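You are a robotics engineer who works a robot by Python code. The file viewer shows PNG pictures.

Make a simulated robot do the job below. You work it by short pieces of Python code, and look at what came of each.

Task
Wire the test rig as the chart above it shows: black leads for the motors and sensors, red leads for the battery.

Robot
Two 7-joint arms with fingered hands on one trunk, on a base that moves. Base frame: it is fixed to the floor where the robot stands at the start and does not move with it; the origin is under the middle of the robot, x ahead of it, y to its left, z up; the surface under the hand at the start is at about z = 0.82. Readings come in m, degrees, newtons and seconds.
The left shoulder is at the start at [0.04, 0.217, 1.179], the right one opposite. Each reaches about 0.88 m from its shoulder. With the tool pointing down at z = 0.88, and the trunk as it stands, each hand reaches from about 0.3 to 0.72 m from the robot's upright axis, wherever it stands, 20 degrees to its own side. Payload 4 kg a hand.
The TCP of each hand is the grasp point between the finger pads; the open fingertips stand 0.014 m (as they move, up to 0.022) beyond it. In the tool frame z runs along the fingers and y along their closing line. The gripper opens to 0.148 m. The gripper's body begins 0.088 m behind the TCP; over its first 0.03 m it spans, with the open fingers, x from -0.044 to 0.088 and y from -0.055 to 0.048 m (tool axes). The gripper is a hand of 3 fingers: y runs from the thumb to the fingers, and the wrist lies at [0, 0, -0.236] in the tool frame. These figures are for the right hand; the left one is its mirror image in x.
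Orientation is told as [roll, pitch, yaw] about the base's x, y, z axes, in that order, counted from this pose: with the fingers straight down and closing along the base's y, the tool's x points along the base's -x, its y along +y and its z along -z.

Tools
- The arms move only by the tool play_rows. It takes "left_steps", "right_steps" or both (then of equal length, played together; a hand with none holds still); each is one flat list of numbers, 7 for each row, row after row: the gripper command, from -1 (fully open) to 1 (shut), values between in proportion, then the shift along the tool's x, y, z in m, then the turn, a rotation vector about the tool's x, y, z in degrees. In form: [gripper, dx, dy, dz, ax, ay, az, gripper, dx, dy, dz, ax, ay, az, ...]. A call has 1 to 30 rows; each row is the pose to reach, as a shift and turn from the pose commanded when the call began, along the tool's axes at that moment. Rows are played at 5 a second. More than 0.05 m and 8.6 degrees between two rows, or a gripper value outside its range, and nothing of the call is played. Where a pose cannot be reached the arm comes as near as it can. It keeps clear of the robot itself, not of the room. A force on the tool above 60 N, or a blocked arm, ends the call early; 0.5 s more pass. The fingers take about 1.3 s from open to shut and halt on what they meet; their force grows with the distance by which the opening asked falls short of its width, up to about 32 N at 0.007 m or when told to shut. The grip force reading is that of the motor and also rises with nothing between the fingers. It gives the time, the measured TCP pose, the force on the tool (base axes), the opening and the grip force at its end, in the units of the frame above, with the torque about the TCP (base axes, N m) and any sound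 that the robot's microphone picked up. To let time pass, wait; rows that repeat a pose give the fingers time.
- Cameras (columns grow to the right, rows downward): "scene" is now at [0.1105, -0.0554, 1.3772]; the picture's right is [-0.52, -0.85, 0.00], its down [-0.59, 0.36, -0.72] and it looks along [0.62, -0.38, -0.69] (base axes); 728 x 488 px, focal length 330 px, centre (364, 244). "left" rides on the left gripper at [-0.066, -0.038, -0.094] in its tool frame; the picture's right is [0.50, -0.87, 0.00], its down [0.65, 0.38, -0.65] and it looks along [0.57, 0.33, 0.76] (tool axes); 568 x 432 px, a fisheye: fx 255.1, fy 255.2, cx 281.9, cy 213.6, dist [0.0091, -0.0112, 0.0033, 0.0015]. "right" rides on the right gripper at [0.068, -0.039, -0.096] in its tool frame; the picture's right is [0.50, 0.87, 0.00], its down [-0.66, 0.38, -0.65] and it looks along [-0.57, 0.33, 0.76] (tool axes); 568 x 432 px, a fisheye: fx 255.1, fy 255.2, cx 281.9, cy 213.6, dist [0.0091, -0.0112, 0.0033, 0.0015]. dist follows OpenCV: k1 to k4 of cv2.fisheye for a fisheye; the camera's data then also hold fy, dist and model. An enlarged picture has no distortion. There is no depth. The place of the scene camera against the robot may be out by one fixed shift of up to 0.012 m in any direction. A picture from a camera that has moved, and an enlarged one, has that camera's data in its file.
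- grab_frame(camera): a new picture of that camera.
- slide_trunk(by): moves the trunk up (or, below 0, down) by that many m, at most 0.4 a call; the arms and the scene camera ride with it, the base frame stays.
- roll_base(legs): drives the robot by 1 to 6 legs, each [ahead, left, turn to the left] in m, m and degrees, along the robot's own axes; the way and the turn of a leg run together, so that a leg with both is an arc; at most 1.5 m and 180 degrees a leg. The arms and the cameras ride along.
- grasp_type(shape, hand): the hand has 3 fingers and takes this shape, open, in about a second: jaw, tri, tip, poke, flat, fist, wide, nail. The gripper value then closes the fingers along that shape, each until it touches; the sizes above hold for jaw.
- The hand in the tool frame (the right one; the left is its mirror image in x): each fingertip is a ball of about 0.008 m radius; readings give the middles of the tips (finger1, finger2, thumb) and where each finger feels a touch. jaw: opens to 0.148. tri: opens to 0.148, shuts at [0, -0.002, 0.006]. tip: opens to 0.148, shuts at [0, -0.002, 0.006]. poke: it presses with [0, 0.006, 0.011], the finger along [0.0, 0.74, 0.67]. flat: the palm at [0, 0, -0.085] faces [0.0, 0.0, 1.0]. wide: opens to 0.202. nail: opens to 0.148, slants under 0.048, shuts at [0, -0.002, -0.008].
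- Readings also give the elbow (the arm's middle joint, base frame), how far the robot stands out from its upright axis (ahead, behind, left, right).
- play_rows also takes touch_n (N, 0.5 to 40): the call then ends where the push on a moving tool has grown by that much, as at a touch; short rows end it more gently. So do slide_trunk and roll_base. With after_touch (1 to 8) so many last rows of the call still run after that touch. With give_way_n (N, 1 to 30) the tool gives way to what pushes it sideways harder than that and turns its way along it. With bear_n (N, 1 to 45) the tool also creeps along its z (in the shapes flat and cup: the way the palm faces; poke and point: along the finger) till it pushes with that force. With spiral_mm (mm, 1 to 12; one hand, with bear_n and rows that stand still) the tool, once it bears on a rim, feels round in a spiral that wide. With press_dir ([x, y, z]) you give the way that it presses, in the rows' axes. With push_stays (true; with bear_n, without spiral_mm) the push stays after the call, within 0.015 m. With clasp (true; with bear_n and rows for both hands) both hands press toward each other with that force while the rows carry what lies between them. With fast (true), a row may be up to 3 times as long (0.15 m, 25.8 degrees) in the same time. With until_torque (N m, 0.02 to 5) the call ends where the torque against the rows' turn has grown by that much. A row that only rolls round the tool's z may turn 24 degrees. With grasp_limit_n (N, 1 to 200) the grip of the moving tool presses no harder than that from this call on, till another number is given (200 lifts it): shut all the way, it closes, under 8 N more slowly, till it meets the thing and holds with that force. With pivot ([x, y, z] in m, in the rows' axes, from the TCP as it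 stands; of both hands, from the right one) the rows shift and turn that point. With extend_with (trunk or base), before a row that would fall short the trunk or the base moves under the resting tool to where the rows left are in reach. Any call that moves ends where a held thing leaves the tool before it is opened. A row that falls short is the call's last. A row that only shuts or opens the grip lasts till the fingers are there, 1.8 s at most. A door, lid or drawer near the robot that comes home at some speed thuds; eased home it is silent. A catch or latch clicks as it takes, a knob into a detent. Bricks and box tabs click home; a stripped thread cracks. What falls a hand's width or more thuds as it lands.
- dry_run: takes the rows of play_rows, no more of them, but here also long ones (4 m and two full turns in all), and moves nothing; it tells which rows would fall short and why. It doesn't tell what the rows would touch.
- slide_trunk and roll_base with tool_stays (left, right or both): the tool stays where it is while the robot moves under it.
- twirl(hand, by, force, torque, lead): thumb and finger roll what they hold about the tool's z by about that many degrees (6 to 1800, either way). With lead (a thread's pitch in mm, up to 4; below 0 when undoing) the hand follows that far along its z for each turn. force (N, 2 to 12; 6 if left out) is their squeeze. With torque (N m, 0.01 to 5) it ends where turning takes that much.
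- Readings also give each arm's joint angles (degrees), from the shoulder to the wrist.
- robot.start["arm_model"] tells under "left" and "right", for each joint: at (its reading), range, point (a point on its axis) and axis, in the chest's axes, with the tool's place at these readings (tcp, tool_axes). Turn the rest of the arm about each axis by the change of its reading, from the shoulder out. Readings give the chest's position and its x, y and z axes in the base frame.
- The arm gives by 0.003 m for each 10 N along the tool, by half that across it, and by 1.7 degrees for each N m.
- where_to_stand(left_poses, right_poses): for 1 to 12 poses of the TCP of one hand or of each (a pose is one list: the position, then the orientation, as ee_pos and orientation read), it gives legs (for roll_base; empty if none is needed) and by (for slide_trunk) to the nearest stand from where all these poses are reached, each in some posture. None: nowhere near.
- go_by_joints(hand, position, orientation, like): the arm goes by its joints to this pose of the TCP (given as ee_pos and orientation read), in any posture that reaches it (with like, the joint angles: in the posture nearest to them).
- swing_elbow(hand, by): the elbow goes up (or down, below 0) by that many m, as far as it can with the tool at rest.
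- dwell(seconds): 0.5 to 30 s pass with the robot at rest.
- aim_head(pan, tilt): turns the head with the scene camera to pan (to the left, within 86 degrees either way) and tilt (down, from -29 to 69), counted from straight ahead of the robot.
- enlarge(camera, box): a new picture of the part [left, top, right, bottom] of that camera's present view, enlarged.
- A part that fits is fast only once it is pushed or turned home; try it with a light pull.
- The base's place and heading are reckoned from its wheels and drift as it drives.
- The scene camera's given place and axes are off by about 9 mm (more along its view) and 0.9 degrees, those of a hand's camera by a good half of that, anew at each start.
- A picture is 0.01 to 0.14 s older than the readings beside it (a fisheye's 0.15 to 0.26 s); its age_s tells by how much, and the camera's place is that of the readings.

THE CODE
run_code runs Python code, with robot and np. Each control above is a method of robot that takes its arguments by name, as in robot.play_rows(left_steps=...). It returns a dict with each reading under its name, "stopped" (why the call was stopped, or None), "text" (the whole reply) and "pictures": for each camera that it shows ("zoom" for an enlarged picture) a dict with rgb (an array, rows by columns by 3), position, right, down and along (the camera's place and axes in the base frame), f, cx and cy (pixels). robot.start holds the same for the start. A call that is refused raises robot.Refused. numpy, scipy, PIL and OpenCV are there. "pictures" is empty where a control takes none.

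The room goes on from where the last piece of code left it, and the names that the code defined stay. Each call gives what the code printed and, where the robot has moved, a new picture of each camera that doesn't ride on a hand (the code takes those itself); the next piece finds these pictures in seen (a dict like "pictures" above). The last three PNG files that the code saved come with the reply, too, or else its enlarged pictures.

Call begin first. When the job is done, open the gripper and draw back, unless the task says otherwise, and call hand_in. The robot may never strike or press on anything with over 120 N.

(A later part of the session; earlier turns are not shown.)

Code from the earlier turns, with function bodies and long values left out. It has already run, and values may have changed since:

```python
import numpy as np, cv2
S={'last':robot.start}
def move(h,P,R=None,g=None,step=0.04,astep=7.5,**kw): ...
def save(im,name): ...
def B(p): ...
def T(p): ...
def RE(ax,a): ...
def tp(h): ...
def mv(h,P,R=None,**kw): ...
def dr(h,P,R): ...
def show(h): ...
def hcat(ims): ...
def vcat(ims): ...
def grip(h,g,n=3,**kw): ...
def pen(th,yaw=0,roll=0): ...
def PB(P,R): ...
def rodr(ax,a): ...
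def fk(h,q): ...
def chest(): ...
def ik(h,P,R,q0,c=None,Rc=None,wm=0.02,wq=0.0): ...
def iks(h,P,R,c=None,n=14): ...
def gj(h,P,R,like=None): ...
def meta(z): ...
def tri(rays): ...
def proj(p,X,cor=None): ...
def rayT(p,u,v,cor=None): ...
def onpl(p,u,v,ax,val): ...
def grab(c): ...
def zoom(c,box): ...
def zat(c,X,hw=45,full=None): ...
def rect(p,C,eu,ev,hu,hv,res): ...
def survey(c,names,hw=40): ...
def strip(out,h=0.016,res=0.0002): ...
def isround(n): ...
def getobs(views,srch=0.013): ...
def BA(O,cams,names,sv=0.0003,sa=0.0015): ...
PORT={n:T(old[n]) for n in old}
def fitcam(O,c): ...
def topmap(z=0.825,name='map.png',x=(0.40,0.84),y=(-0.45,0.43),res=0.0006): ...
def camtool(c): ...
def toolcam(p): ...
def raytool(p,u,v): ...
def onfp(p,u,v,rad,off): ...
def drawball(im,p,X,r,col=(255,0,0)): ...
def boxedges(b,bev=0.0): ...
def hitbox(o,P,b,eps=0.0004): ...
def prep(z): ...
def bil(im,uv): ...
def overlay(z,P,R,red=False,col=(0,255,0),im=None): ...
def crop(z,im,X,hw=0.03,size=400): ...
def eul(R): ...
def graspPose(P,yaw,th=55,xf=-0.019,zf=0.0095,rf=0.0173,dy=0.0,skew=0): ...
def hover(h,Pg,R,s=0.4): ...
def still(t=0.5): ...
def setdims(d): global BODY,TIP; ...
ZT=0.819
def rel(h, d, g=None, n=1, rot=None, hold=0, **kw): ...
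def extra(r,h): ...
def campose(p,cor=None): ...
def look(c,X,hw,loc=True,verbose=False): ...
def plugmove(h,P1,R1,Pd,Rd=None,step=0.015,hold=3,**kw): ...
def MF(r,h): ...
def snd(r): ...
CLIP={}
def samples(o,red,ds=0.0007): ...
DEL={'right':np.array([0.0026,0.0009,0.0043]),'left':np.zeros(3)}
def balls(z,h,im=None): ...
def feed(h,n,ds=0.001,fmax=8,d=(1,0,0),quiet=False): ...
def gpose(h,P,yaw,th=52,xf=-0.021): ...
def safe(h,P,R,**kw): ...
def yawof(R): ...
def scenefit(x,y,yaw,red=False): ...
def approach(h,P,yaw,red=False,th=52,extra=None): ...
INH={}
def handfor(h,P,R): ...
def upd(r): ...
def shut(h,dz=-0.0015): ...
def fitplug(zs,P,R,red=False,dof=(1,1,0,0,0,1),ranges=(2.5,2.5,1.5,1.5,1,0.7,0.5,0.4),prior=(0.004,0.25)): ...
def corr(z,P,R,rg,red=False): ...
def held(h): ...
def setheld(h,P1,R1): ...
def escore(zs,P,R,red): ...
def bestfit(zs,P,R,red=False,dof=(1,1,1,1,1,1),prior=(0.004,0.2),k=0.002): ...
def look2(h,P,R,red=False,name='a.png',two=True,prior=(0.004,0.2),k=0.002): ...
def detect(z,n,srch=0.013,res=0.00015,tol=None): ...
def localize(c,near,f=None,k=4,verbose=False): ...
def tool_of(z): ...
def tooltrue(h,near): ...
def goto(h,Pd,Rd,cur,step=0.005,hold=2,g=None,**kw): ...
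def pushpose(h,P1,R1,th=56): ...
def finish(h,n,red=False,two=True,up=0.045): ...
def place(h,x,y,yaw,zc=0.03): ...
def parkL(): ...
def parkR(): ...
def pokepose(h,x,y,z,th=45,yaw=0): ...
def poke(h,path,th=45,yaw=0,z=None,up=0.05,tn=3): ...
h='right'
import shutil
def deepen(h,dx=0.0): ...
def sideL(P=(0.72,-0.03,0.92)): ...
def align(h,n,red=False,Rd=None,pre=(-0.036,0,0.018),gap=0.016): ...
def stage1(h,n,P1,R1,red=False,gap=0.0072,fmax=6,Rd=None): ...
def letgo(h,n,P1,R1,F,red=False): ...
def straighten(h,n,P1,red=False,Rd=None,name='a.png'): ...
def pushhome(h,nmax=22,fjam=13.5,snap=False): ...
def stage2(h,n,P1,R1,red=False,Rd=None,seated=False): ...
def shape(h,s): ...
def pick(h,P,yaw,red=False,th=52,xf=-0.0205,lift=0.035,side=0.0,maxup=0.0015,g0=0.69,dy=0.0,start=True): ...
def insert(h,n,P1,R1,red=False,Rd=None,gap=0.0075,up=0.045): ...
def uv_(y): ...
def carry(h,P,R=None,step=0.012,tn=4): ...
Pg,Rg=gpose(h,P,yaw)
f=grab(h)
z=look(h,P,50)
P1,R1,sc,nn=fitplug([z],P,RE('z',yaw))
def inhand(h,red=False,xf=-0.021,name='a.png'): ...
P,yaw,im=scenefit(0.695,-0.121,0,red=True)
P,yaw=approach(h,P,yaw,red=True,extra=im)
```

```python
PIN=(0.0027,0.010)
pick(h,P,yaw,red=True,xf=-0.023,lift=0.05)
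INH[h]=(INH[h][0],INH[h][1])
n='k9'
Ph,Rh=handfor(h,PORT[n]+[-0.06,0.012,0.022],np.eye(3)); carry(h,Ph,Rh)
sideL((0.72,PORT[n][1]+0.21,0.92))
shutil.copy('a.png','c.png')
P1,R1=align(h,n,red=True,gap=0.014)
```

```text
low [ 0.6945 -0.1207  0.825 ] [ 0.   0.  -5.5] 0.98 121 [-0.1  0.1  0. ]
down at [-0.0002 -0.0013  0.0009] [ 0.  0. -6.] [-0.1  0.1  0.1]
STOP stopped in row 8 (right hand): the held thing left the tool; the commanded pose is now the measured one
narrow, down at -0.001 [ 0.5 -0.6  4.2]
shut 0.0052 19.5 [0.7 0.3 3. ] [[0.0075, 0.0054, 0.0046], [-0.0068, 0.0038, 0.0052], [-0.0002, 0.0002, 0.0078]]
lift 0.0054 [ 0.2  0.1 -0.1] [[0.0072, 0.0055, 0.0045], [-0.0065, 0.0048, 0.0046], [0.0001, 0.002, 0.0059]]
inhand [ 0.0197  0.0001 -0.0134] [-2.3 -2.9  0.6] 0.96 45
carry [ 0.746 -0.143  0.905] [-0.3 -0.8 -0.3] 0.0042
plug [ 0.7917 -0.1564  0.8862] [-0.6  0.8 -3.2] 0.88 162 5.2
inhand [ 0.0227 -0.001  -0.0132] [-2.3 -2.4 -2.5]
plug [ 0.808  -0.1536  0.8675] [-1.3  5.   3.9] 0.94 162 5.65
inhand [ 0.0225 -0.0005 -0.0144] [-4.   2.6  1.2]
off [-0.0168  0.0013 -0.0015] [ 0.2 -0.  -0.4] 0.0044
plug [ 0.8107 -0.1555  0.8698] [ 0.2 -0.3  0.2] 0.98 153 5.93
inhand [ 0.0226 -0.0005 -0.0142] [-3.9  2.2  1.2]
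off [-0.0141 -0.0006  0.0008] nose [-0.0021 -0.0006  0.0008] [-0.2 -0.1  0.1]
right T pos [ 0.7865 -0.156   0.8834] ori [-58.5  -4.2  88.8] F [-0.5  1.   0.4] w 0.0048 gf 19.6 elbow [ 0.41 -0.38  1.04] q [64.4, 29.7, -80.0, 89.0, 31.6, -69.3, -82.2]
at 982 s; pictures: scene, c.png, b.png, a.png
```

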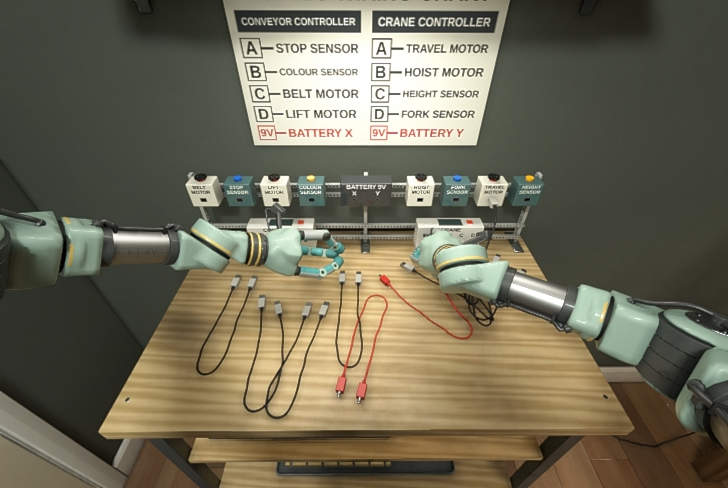

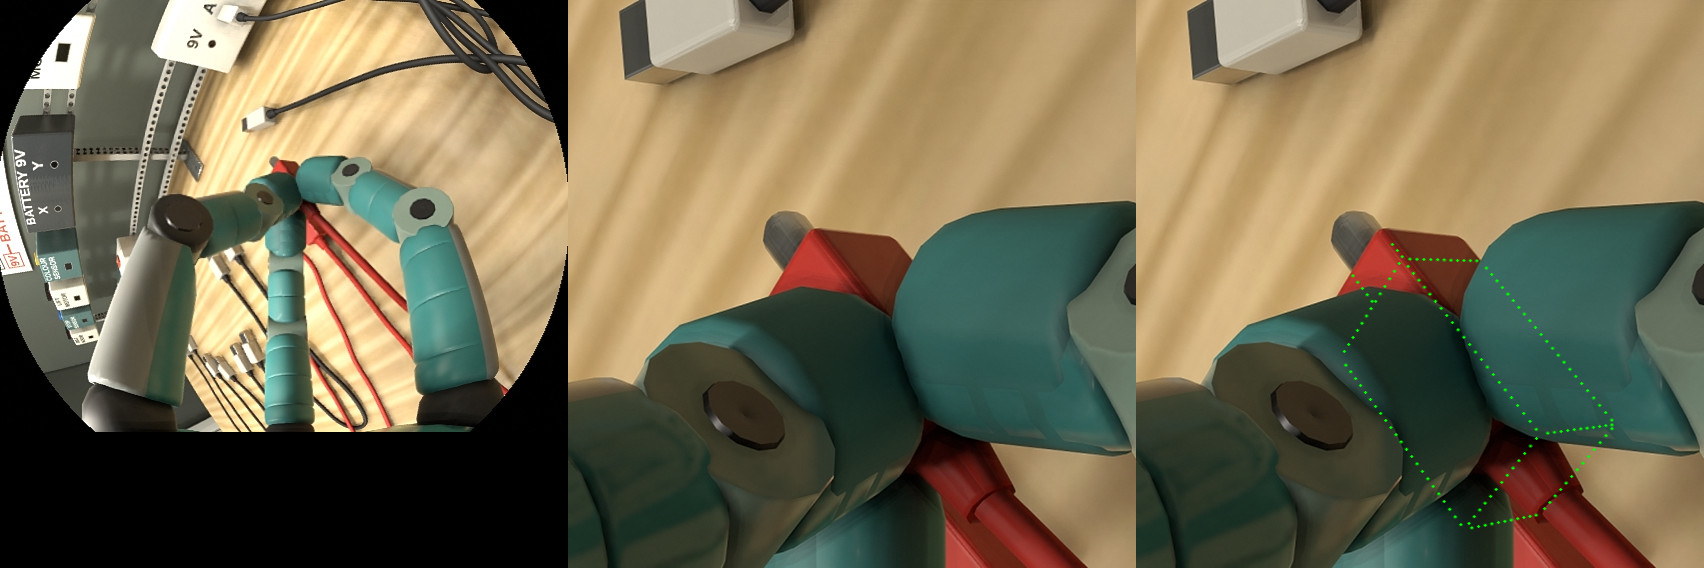

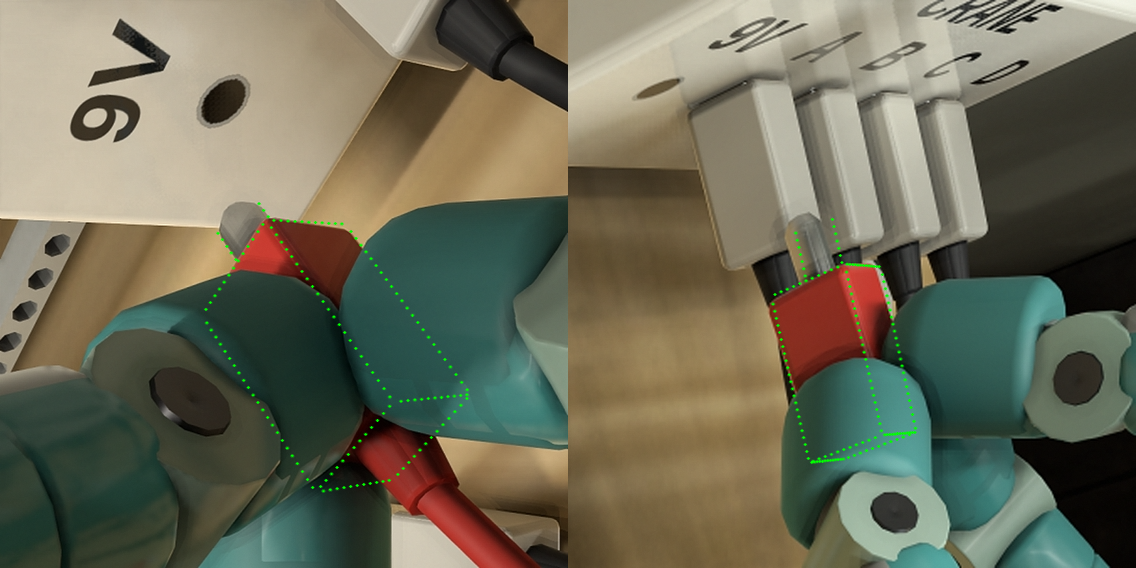

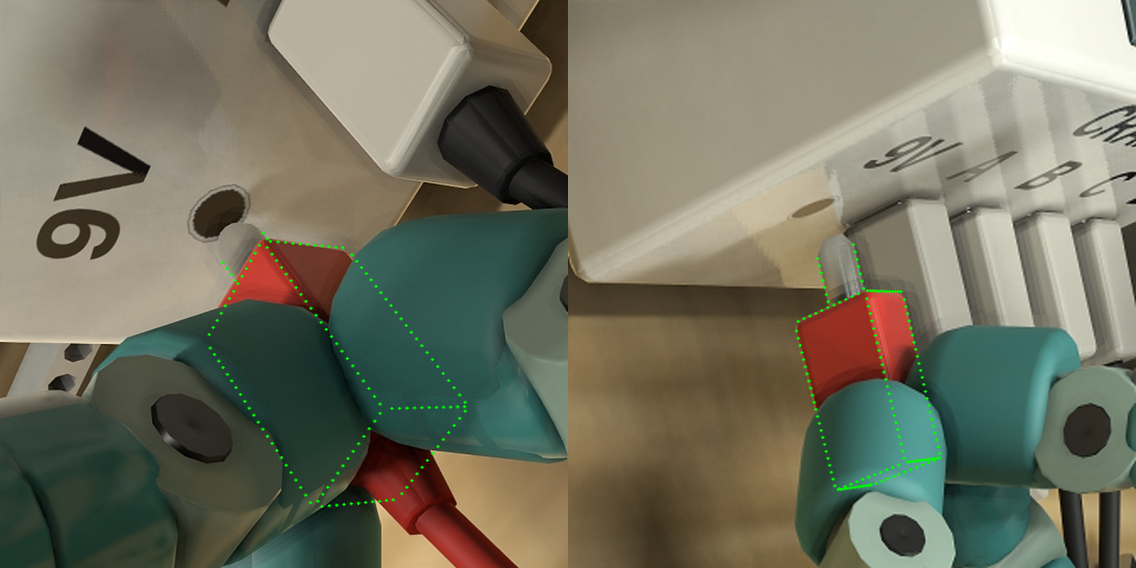

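```python
def stage1(h,n,P1,R1,red=False,gap=0.0072,fmax=6.5,Rd=None):
    Rd=np.eye(3) if Rd is None else Rd
    e=P1+R1[:,0]*0.007-PORT[n]; rel(h,[0,-0.7*e[1],-0.7*e[2]],hold=1)
    travel=PORT[n][0]-gap-P1[0]; log=[]; s=0
    for i in range(18):
        r=rel(h,[0.001,0,0],hold=3); F=MF(r,h); s+=0.001; log.append(tuple(F.round(1).tolist()))
        if r.get('heard'): log.append(r['heard'])
        if r['stopped'] or np.linalg.norm(F)>fmax or s+F[0]*0.0005>=travel: break
    print(log,r[h+'_width'])
    CLIP['x']=0.004
    est=PORT[n]-[max(0.003,PORT[n][0]-(P1[0]+s+F[0]*0.0006)),0,0]
    P1,R1=look2(h,est,Rd,red,name='b.png'); print('in',(P1-PORT[n]).round(4))
    return P1,R1,F
P1,R1,F=stage1(h,n,P1,R1,True,gap=0.005)
```

```text
[(0.1, -0.2, 0.0), (-0.8, 0.1, -0.1), (-0.1, -0.1, 0.2), (-0.5, 0.1, 0.1), (-0.8, -0.0, -0.1), (-1.6, 0.6, -0.2), (-2.3, 0.5, 0.6), (-3.4, 0.8, -0.1), (-5.0, 0.6, 0.4), (-5.7, 0.8, 0.7), (-7.0, 0.7, 0.7)] 0.0052
plug [ 0.8192 -0.1547  0.8683] [0.4 0.3 0.2] 0.98 129 5.89
in [-0.0056  0.0002 -0.0007]
at 993 s; pictures: scene, b.png
```

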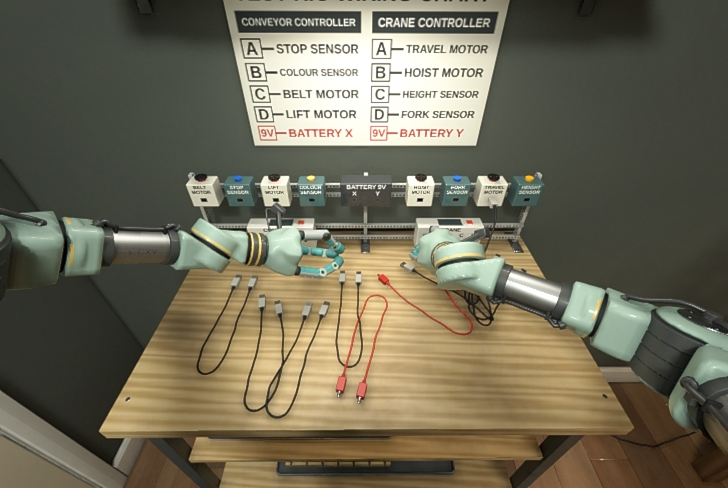

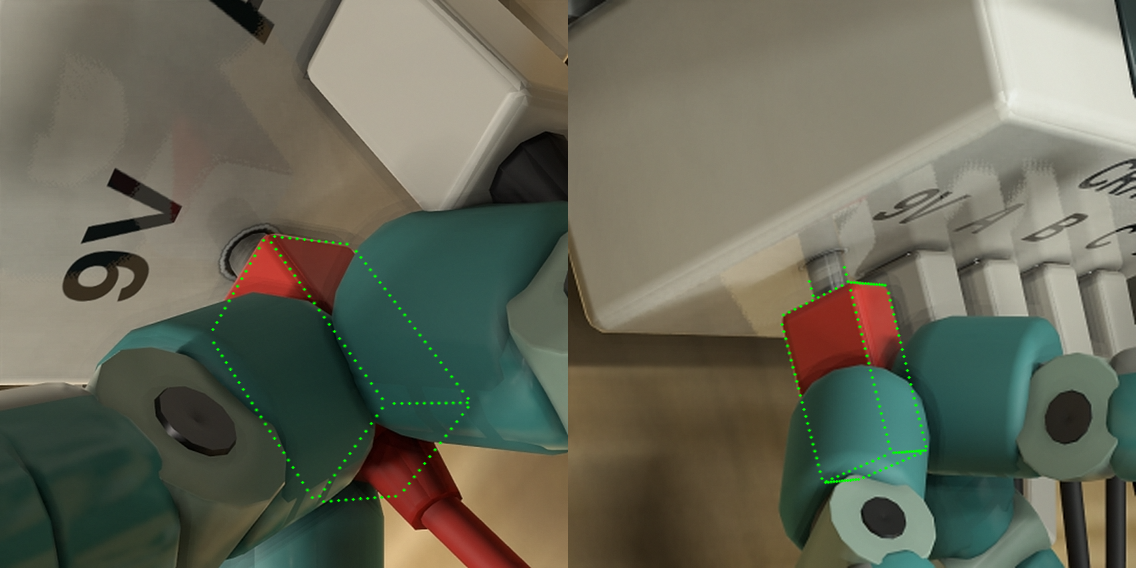

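```python
r=feed(h,2,fmax=8.5); F=MF(r,h)
P1,R1=letgo(h,n,P1+[0.001,0,0],R1,F,True)
if np.linalg.norm((P1-PORT[n])[1:])<0.002 and PORT[n][0]-P1[0]<0.007:
    shutil.copy('a.png','c.png')
    ok=stage2(h,n,P1,R1,True); print(ok)
    if ok: finish(h,n,True)
```

```text
1 [ 0.7955 -0.1544  0.883 ] [-7.6  0.5  0.5] 0.0052 20.0 {} [[0.0067, 0.0056, 0.0056], [-0.0066, 0.005, 0.0048], [0.0002, 0.0028, 0.0056]]
2 [ 0.7957 -0.1542  0.8829] [-8.4  0.7  0.6] 0.0052 20.3 {} [[0.0067, 0.0056, 0.0058], [-0.007, 0.0053, 0.0055], [0.0005, 0.0029, 0.0063]]
open [-0.8  0.8  1.3] back [-0.  -0.1  0.2]
plug [ 0.82   -0.154   0.8681] [ 1.4 -4.4  3.1] 0.85 370 5.42
stays [-0.0048  0.0009 -0.0009]
closed [-2.  -0.2 -0.1] 0.0 5.1
plug [ 0.8199 -0.1542  0.8676] [ 0.3 -5.8 -0.6] 0.98 327 6.04
gap 0.0049 corr [ 0.     -0.0011  0.004 ] tcp-port [-0.0471  0.0008  0.0067]
[4.3, 6.0, 6.9, 8.3, 9.6, 10.3, 7.7, 'snap', 6.9, 9.1, 11.5] [-11.5  -0.4   1. ]
True
pull [-9.6, -6.9, -4.8, -2.2, -0.5, 0.5, 1.4, 3.5]
[-0.3  0.2  0.4]
plug [ 0.8252 -0.1559  0.8677] [-2.1 -0.7  1.8] 0.98 324 5.91
k9 gap [ 0.0004 -0.001  -0.0013]
at 1025 s; pictures: scene, c.png, a.png, b.png
```

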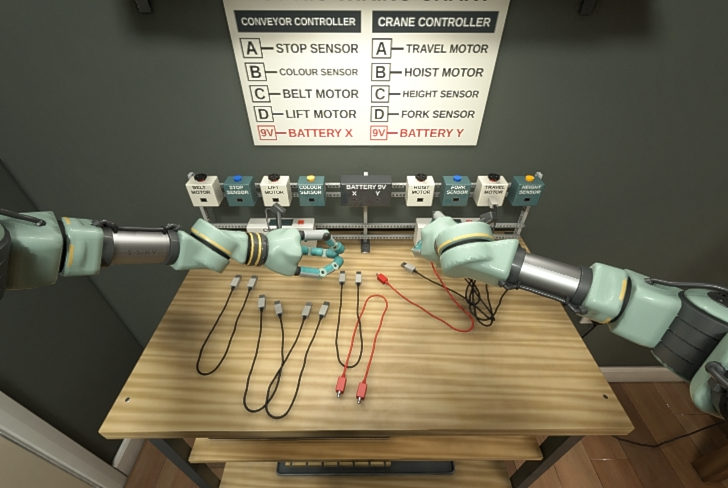

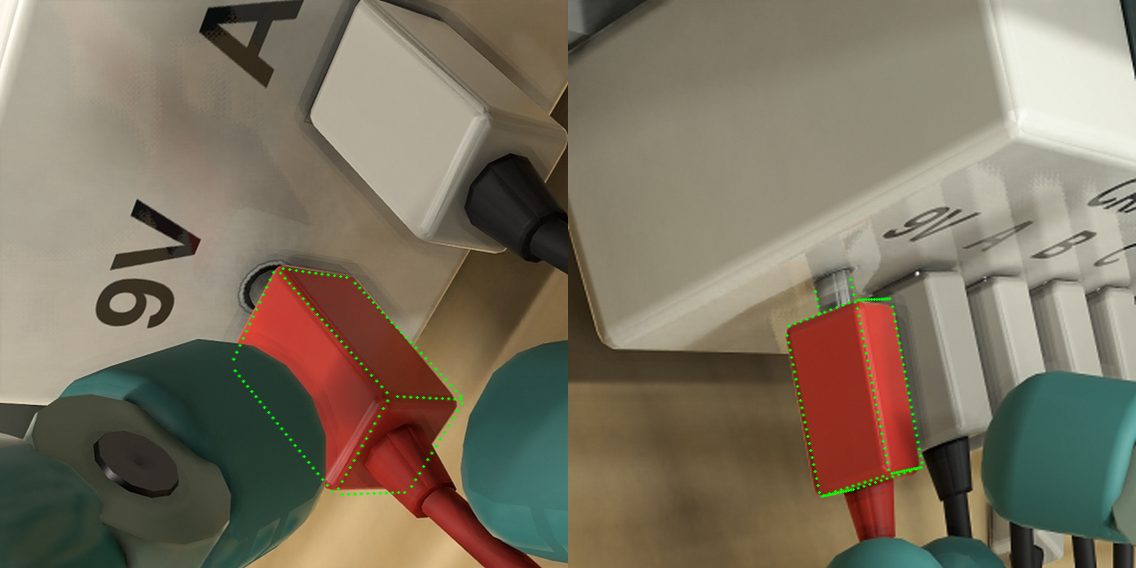

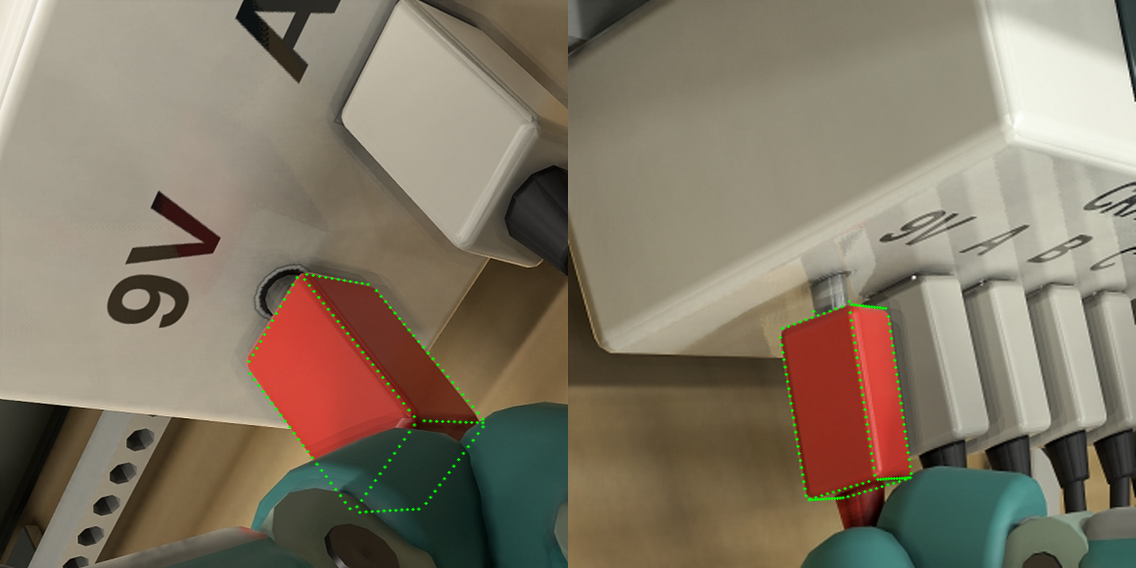

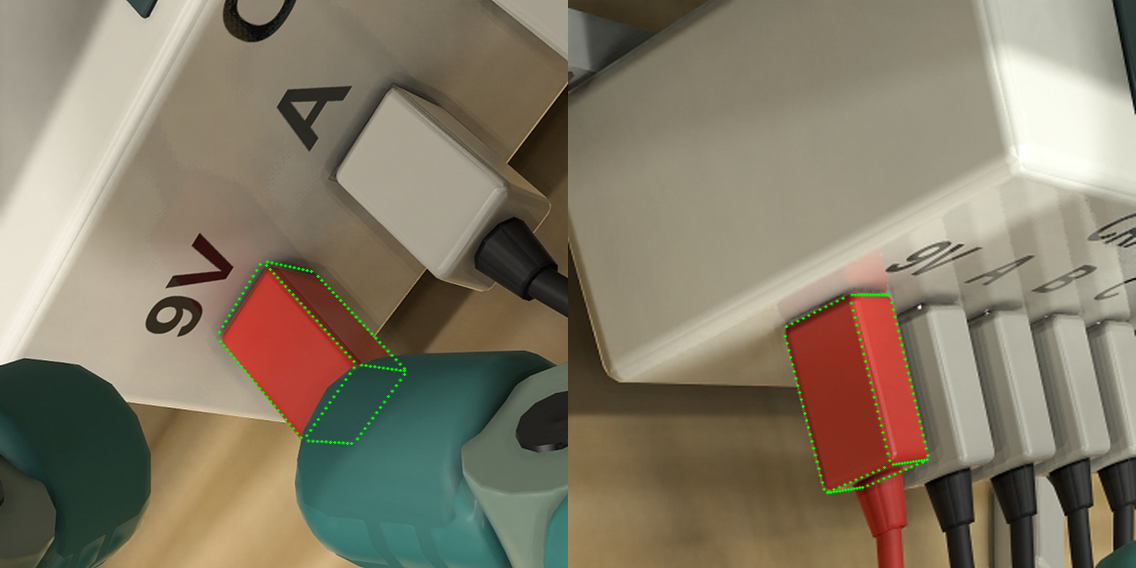

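```python
def parkR():
    p=tp('right')[0]
    if p[2]<1.05: mv('right',[min(p[0],0.74),p[1],1.07])
    mv('right',[0.66,-0.44,1.09],pen(60))
mv(h,[0.745,-0.14,0.96]); parkR(); parkL(); still(); _=topmap(y=(-0.45,0.1),x=(0.42,0.84))
```

```text
at 1034 s; pictures: scene, map.png
```

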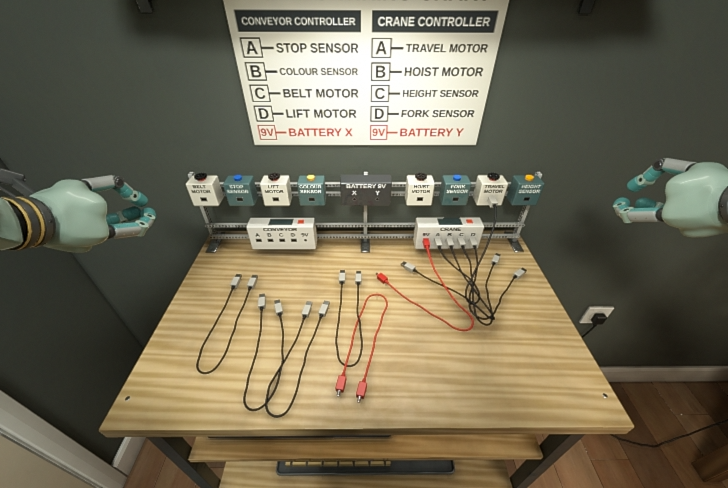

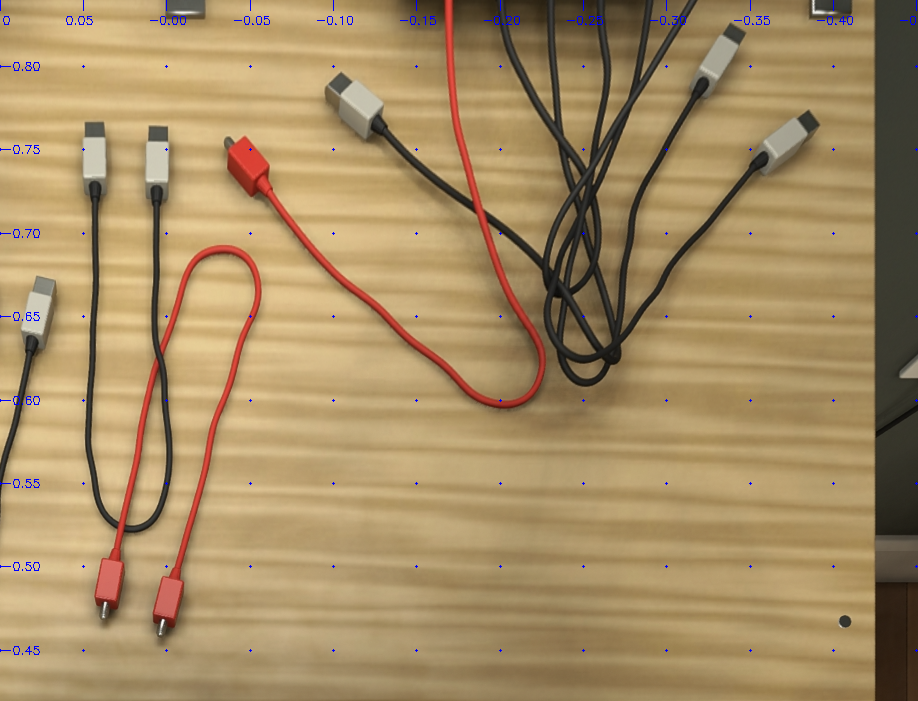

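```python
def swing(h,P,y0,y1,red=False,hy=0,th=36,up=0.05):
    bt=P[:2]-0.032*uv_(y0); rad=0.027 if red else 0.036; sg=np.sign(y1-y0)
    a0,a1=(42,33) if red else (31,23)
    r=poke(h,[tuple(bt+rad*uv_(a_)) for a_ in np.linspace(y0-sg*a0,y1-sg*a1,6)],th=th,yaw=hy,z=ZT+0.0115,up=up)
    rel(h,np.r_[0.003*uv_(y1-sg*90),0]); rel(h,[0,0,0.05],n=4,hold=1)
P2,y2,_=scenefit(0.785,-0.106,45); Pr,yr,_=scenefit(0.748,-0.04,40,True)
shape(h,'poke'); safe(h,[0.70,-0.25,1.09],pen(45,-20)); safe(h,[0.76,-0.07,1.0],pen(38,-40))
swing(h,P2,y2,2,hy=-45)
swing(h,Pr,yr,0,True,hy=-30)
safe(h,[0.72,-0.08,1.07],pen(45,-20)); parkR(); still(); _=topmap(y=(-0.45,0.1),x=(0.55,0.84))
```

```text
scene [ 0.7822 -0.1073  0.825 ] [ 0.   0.  48.1] 0.85 278
scene [ 0.7491 -0.0411  0.825 ] [ 0.   0.  40.4] 0.94 211
[ 0.1  0.6 -0.2]
[-0.   0.3  0. ]
at 1068 s; pictures: scene, map.png
```

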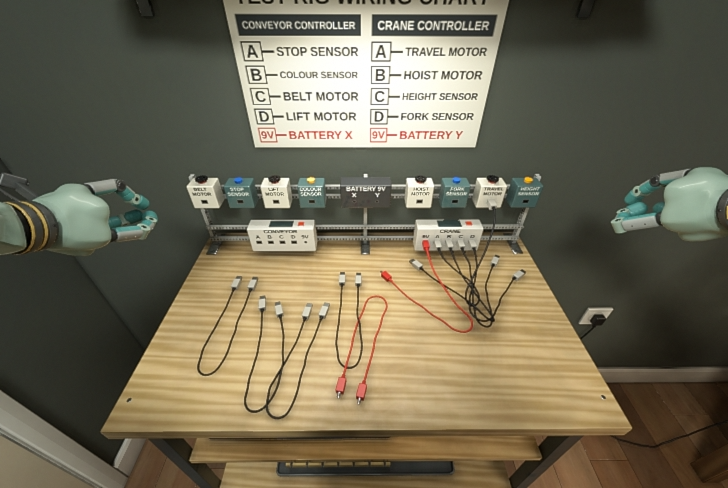

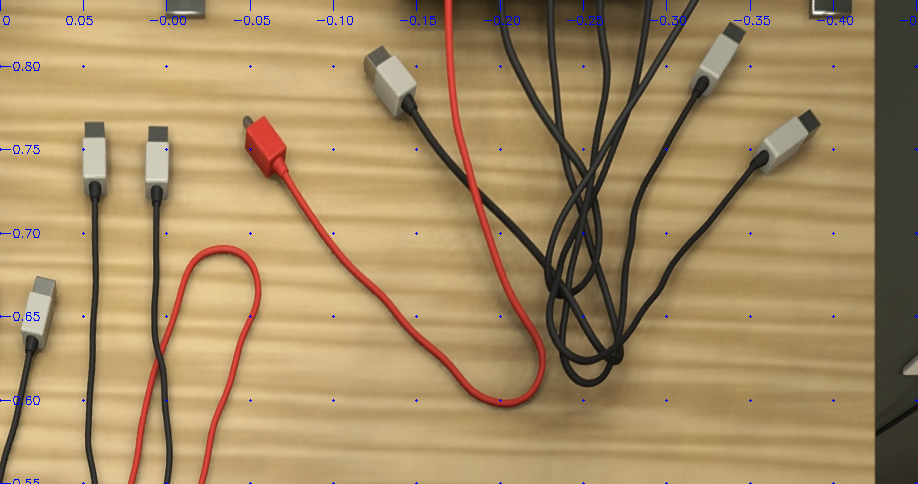

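```python
def gpose(h,P,yaw,th=52,xf=-0.021,skew=0):
    R=pen(th,yaw+skew); d=R@(DEL[h]-DEL['right'])
    return np.array([P[0],P[1],ZT+0.006])+RE('z',yaw)@np.array([xf+0.0045,0,0])+RE('z',yaw+skew)@np.array([-0.0045-0.00022*(th-52),0.0018,0.0157])-d,R
def pickskew(h,P,yaw,skew,red=False,th=52,xf=-0.0185,side=0.03,lift=0.03,g0=0.6):
    Pg,Rg=gpose(h,P,yaw,th,xf,skew); hy=yaw+skew; sv=RE('z',hy)@np.array([0,side,0])
    safe(h,Pg+sv+[0,0,0.05],Rg,g=g0); r=mv(h,Pg+sv+[0,0,0.0135],Rg,step=0.006,touch_n=3)
    if r['stopped']: raise RuntimeError('touch')
    r=mv(h,Pg+[0,0,0.013],Rg,step=0.004,touch_n=3); still(0.6)
    z=look(h,P-RE('z',yaw)[:,0]*0.008,62,loc=False)
    P1,R1,sc,n=fitplug([z],P,RE('z',yaw),red,ranges=(2.5,2,1.5,1,.7,.5,.4)); print('low',P1.round(4),eul(R1),round(sc,2),n,MF(S['last'],h).round(1))
    save(hcat([grab(h)['rgb'],overlay(z,P1,R1,red)]),'b.png')
    if np.linalg.norm(P1-P)>0.004 or sc<0.7 or r['stopped']: raise RuntimeError('plug moved or touch')
    Pg,_=gpose(h,P1,yaw,th,xf,skew); d=Pg-toolcam(z)[0]
    rel(h,[d[0],d[1],0],hold=1); r=rel(h,[0,0,d[2]-0.002],n=7,touch_n=3); still()
    z=look(h,P1-RE('z',yaw)[:,0]*0.008,62,loc=False); e=RE('z',-hy)@(toolcam(z)[0]-Pg); print('down at',e.round(4),MF(S['last'],h).round(1))
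    save(hcat([grab(h)['rgb'],z['rgb']]),'b.png')
    if e[2]>0.004: raise RuntimeError('too high')
    r=rel(h,RE('z',hy)@np.array([-e[0],-e[1],0])*0.7,g=0.71,hold=3); r=rel(h,[0,0,-e[2]-0.004],n=6,touch_n=2.5); still()
    ez=toolcam(grab(h))[0][2]-Pg[2]; print('narrow',round(ez,4))
    if ez>0.002: raise RuntimeError('too high')
    r=rel(h,[0,0,-0.001],g=1,n=2,hold=6,grasp_limit_n=20); print('shut',r[h+'_width'],r[h+'_finger_force'],MF(r,h).round(1),r.get(h+'_touch'))
    if r[h+'_width']<0.004: raise RuntimeError('shallow grip')
    rel(h,[0,0,0.012],n=3); r=rel(h,sv+[0,0,0.003],n=6,hold=1); print(MF(r,h).round(1),r[h+'_width'])
    r=rel(h,[0,0,lift],n=5,hold=2); print('lift',r[h+'_width'],MF(r,h).round(1),r.get(h+'_touch'))
    f=grab(h); Pt,Rt=toolcam(f); best=None; z=zat(h,Pt+Rt@pen(56).T@np.array([0.018,0,-0.0138]),55,f)
    for s_ in (0,-skew/2,-skew):
        R0_=Rt@pen(max(th,55)).T@RE('z',s_); pc=Pt+Rt@(pen(56).T@np.array([0.004,-0.0012,-0.0138])+DEL[h]-DEL['right'])
        P1,R1,sc,n=fitplug([z],pc-R0_[:,0]*(xf+0.0045),R0_,red,dof=(1,1,1,1,1,1),prior=(0.001,0.1)); e=escore([z],P1,R1,red)
        if best is None or e>best[0]: best=(e,P1,R1)
    _,P1,R1=best; INH[h]=(Rt.T@(P1-Pt),Rt.T@R1); print('inhand',(pen(56)@INH[h][0]).round(4),eul(pen(56)@INH[h][1]))
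    save(hcat([f['rgb'],z['rgb'],overlay(z,P1,R1,red)]),'a.png')
shape(h,'jaw')
P,yaw,im=scenefit(0.797,-0.128,35)
safe(h,[0.70,-0.25,1.09],pen(55,0)); safe(h,[0.75,-0.09,1.03],pen(58,5))
pickskew(h,P,yaw,-26,th=59,side=0.035)
```

```text
scene [ 0.7977 -0.1296  0.825 ] [ 0.   0.  36.5] 0.86 267
low [ 0.7984 -0.1308  0.825 ] [ 0.   0.  35.2] 0.62 77 [ 0.1  0.5 -0.1]
Traceback (most recent call last):
  File "code101", line 36, in <module>
    pickskew(h,P,yaw,-26,th=59,side=0.035)
    ~~~~~~~~^^^^^^^^^^^^^^^^^^^^^^^^^^^^^^
  File "code101", line 13, in pickskew
    if np.linalg.norm(P1-P)>0.004 or sc<0.7 or r['stopped']: raise RuntimeError('plug moved or touch')
                                                             ^^^^^^^^^^^^^^^^^^^^^^^^^^^^^^^^^^^^^^^^^
RuntimeError: plug moved or touch
at 1083 s; pictures: scene, b.png
```

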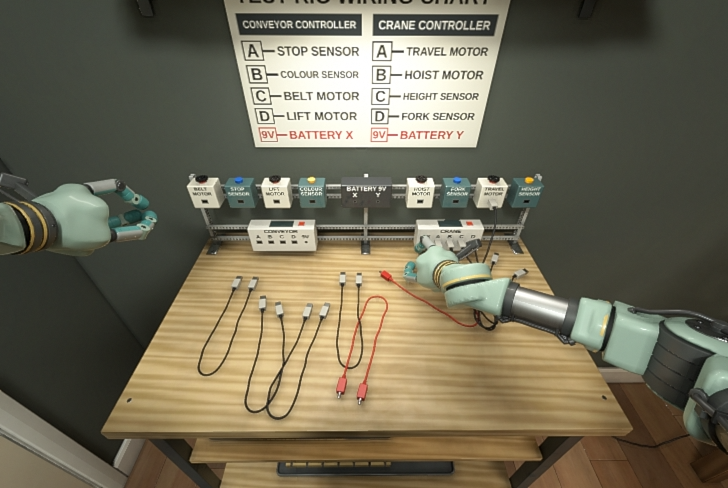

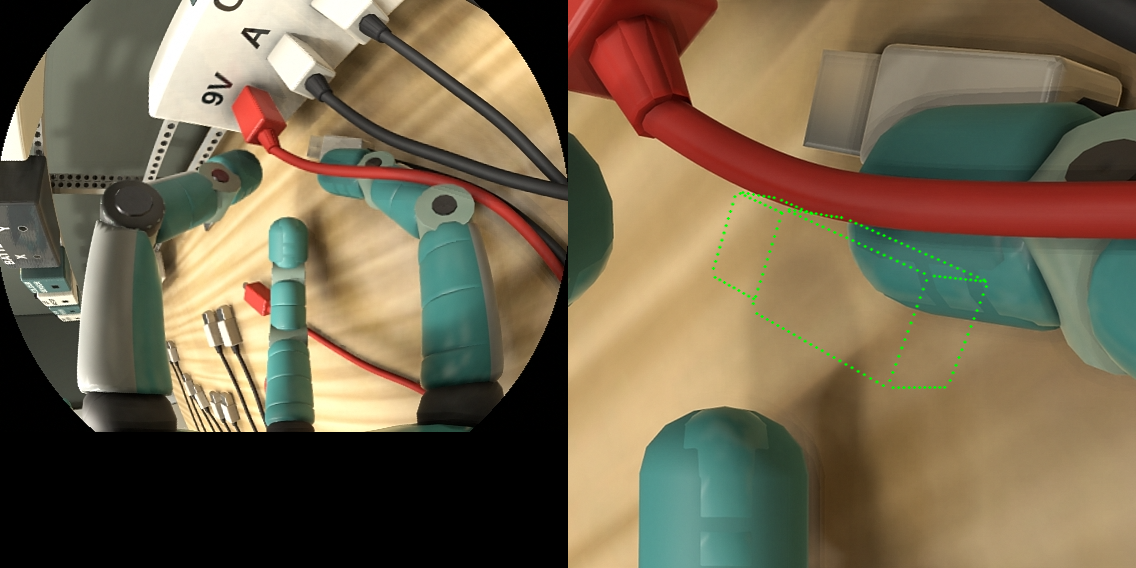

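```python
import inspect, time
show('right'); show('left')
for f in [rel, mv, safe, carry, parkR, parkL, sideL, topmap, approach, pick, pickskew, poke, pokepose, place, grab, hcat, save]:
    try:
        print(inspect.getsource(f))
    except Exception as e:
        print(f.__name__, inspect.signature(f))
a=robot.grab_frame(camera='right')['pictures']['right']['rgb']
from PIL import Image
Image.fromarray(a).resize((1136,864)).save('r.png')
```

```text
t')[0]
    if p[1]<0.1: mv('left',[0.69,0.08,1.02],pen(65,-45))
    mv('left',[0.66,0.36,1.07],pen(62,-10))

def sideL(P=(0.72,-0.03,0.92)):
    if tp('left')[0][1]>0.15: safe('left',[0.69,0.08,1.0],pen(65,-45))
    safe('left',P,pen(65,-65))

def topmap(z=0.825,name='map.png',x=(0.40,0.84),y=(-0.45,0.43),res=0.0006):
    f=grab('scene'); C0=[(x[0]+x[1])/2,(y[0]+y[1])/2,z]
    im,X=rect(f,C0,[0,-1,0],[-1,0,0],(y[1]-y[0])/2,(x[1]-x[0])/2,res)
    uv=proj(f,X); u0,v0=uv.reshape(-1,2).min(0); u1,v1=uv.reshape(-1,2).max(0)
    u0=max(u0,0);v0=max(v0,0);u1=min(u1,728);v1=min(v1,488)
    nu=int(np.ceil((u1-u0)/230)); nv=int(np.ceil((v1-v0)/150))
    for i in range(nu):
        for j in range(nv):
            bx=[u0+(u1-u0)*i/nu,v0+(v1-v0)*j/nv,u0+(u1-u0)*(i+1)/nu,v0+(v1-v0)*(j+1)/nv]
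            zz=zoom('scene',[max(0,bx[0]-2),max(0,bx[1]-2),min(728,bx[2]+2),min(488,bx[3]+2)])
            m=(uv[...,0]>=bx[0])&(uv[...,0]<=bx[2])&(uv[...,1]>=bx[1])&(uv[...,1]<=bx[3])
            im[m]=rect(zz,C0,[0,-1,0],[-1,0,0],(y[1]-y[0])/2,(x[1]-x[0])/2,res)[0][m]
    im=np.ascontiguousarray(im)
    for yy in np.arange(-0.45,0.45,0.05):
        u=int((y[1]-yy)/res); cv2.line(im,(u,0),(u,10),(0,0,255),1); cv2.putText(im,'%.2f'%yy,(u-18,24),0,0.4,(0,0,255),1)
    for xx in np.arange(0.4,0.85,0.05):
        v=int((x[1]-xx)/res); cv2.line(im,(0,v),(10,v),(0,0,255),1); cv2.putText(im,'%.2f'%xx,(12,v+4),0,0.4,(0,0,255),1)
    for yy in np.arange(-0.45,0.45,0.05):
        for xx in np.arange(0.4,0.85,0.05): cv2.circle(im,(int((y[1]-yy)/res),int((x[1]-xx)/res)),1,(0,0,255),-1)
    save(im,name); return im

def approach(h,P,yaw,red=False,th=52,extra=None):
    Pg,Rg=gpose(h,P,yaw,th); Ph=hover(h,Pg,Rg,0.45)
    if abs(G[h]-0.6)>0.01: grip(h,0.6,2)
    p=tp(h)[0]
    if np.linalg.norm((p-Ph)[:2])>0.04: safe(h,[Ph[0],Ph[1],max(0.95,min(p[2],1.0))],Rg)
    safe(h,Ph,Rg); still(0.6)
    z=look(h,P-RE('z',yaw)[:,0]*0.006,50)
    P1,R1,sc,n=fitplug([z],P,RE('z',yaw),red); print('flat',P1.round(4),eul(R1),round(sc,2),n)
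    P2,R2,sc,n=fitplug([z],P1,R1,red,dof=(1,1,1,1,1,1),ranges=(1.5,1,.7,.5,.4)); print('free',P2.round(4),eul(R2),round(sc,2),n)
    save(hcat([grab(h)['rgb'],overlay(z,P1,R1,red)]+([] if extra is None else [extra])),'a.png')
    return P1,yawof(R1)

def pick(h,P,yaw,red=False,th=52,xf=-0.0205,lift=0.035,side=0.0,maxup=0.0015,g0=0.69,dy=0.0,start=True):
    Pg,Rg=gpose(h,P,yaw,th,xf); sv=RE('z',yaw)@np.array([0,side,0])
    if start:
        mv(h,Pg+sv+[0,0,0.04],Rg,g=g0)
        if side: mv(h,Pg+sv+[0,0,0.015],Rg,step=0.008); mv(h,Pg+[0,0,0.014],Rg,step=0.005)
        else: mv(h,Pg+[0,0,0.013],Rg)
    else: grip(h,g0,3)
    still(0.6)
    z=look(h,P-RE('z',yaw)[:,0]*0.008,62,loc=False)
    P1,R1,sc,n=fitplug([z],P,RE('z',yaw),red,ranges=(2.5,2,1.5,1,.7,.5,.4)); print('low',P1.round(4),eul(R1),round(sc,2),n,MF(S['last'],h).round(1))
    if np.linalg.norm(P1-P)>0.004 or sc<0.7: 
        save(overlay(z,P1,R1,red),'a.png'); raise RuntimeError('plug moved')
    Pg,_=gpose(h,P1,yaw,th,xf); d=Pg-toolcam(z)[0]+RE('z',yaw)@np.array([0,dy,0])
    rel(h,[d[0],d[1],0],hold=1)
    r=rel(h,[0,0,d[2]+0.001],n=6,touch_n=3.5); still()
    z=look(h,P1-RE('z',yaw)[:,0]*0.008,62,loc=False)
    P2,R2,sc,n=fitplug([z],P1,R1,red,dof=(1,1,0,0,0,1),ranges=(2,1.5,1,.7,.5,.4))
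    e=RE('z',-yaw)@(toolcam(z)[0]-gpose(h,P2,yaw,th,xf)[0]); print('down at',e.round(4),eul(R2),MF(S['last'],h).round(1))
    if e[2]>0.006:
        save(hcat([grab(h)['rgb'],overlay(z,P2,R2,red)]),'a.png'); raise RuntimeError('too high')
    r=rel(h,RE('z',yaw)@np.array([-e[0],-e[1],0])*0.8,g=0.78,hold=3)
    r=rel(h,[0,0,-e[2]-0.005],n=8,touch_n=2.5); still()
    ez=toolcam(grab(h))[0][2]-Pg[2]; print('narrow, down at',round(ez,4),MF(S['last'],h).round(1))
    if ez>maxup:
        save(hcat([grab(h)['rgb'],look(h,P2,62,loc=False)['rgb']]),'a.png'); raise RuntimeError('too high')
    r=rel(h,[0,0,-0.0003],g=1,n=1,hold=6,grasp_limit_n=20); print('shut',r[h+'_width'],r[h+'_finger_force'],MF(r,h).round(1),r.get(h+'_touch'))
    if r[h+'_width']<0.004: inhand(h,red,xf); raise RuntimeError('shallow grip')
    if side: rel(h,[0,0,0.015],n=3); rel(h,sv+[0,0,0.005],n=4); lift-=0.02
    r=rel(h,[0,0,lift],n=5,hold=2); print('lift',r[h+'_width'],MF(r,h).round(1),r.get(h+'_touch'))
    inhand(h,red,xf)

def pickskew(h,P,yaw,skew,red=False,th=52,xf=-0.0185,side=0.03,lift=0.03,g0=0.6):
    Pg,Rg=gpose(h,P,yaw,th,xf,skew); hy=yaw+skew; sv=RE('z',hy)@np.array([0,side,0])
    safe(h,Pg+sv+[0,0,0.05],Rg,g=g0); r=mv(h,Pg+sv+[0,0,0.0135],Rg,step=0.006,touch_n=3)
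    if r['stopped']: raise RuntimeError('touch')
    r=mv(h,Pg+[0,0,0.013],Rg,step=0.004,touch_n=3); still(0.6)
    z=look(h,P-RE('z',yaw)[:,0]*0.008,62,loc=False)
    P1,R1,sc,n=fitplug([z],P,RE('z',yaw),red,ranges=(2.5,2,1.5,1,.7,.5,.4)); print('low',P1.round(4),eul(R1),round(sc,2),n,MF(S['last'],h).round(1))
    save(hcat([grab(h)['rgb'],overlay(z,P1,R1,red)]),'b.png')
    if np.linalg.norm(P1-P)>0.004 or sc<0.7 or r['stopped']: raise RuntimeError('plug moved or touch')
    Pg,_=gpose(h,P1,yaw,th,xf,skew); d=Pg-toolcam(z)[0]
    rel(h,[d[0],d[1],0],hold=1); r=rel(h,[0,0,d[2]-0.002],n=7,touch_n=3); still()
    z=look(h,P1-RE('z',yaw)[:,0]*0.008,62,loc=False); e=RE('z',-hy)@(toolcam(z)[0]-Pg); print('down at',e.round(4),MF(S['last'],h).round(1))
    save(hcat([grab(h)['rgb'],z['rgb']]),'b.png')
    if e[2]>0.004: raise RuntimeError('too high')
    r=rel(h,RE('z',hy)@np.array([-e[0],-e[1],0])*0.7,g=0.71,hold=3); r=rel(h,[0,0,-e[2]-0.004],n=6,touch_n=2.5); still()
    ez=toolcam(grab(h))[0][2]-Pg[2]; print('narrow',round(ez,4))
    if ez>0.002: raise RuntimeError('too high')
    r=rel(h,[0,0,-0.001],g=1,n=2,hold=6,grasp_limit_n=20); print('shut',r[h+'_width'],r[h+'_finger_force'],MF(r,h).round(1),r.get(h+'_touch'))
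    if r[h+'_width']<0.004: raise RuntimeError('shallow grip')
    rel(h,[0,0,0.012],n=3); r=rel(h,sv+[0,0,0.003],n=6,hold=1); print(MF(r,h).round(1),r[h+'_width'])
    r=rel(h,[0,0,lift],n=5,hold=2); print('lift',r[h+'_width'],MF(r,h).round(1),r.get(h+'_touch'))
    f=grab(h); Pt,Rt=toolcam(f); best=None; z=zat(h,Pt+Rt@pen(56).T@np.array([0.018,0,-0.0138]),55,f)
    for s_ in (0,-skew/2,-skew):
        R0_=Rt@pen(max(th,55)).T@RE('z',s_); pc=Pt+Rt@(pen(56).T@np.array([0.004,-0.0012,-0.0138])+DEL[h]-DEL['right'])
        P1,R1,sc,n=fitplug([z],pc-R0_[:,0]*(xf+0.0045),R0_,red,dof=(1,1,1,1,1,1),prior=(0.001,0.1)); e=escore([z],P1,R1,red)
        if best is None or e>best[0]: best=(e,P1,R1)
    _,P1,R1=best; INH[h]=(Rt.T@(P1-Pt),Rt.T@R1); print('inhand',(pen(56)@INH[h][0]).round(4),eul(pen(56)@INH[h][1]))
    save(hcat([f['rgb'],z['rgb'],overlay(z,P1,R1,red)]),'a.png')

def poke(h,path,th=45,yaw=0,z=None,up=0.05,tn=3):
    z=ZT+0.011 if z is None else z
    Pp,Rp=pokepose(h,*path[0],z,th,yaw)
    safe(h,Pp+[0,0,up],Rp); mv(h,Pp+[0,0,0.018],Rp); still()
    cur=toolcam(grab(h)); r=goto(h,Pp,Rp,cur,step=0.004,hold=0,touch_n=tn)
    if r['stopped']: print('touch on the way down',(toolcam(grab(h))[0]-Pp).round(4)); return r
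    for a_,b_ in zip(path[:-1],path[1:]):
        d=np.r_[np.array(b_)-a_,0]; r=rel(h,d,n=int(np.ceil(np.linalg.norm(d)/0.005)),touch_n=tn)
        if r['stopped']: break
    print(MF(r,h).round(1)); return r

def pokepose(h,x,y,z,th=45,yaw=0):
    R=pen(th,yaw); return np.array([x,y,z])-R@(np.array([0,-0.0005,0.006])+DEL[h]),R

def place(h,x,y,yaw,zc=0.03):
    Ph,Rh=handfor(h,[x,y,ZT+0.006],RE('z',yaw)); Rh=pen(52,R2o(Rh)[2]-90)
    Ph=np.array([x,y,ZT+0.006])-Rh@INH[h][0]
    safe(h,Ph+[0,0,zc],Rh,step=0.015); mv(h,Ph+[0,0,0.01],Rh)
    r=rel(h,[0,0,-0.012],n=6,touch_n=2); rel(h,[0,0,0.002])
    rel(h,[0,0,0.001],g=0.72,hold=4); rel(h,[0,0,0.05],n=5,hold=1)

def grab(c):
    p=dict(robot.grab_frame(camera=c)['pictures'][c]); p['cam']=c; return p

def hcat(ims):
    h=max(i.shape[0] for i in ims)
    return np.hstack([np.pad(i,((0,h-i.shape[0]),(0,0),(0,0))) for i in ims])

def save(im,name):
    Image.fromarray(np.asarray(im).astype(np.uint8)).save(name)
at 1083 s; pictures: r.png
```

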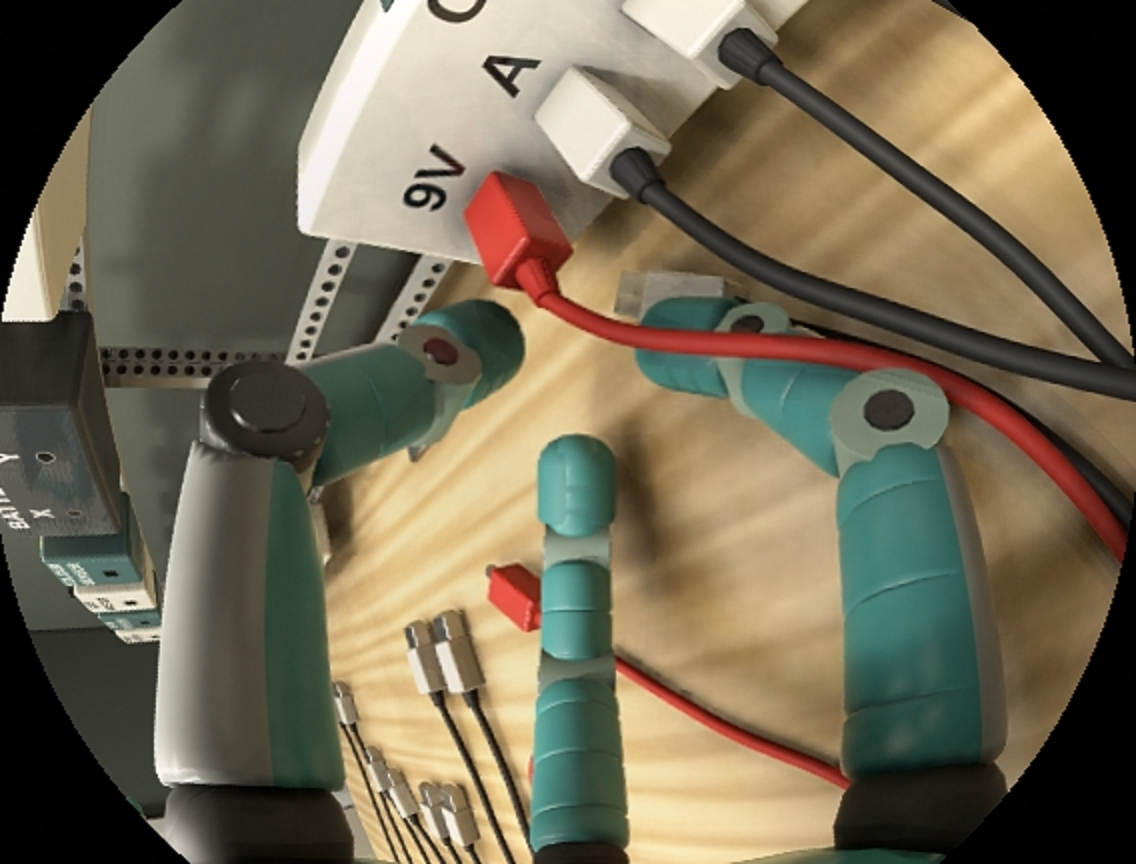

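```python
show('right'); show('left')
```

```text
right T pos [ 0.7809 -0.1361  0.8524] ori [-5.910e+01  1.000e-01  1.007e+02] F [-0.6  0.2  0.5] w 0.0298 gf 0.0 elbow [ 0.4  -0.38  1.04] q [63.4, 30.8, -84.7, 86.4, 25.6, -54.3, -92.6]
left T pos [0.6587 0.3623 1.0695] ori [-61.9   0.4  79.7] F [-0.2  0.  -0.5] w 0.0068 gf 0.2 elbow [0.23 0.56 1.22] q [118.9, 76.2, -123.4, 119.8, 51.8, -42.1, -106.3]
at 1083 s; pictures: none, as the robot has not moved
```

```python
h='right'
r=rel(h,[-0.004,0.035,0.003],n=9,hold=2,touch_n=3); print(MF(r,h).round(1))
still(0.6)
f=grab(h); z=zat(h,[0.79,-0.15,0.83],90,f)
save(hcat([f['rgb'],z['rgb']]),'a.png'); show(h)
```

```text
[ 0.3  0.  -0.1]
right T pos [ 0.7767 -0.103   0.8556] ori [-5.910e+01  1.000e-01  1.007e+02] F [ 1.7 -0.1 -0.6] w 0.0301 gf 0.0 elbow [ 0.41 -0.36  1.03] q [63.2, 26.9, -84.1, 86.5, 26.2, -59.0, -90.8]
at 1086 s; pictures: scene, a.png
```

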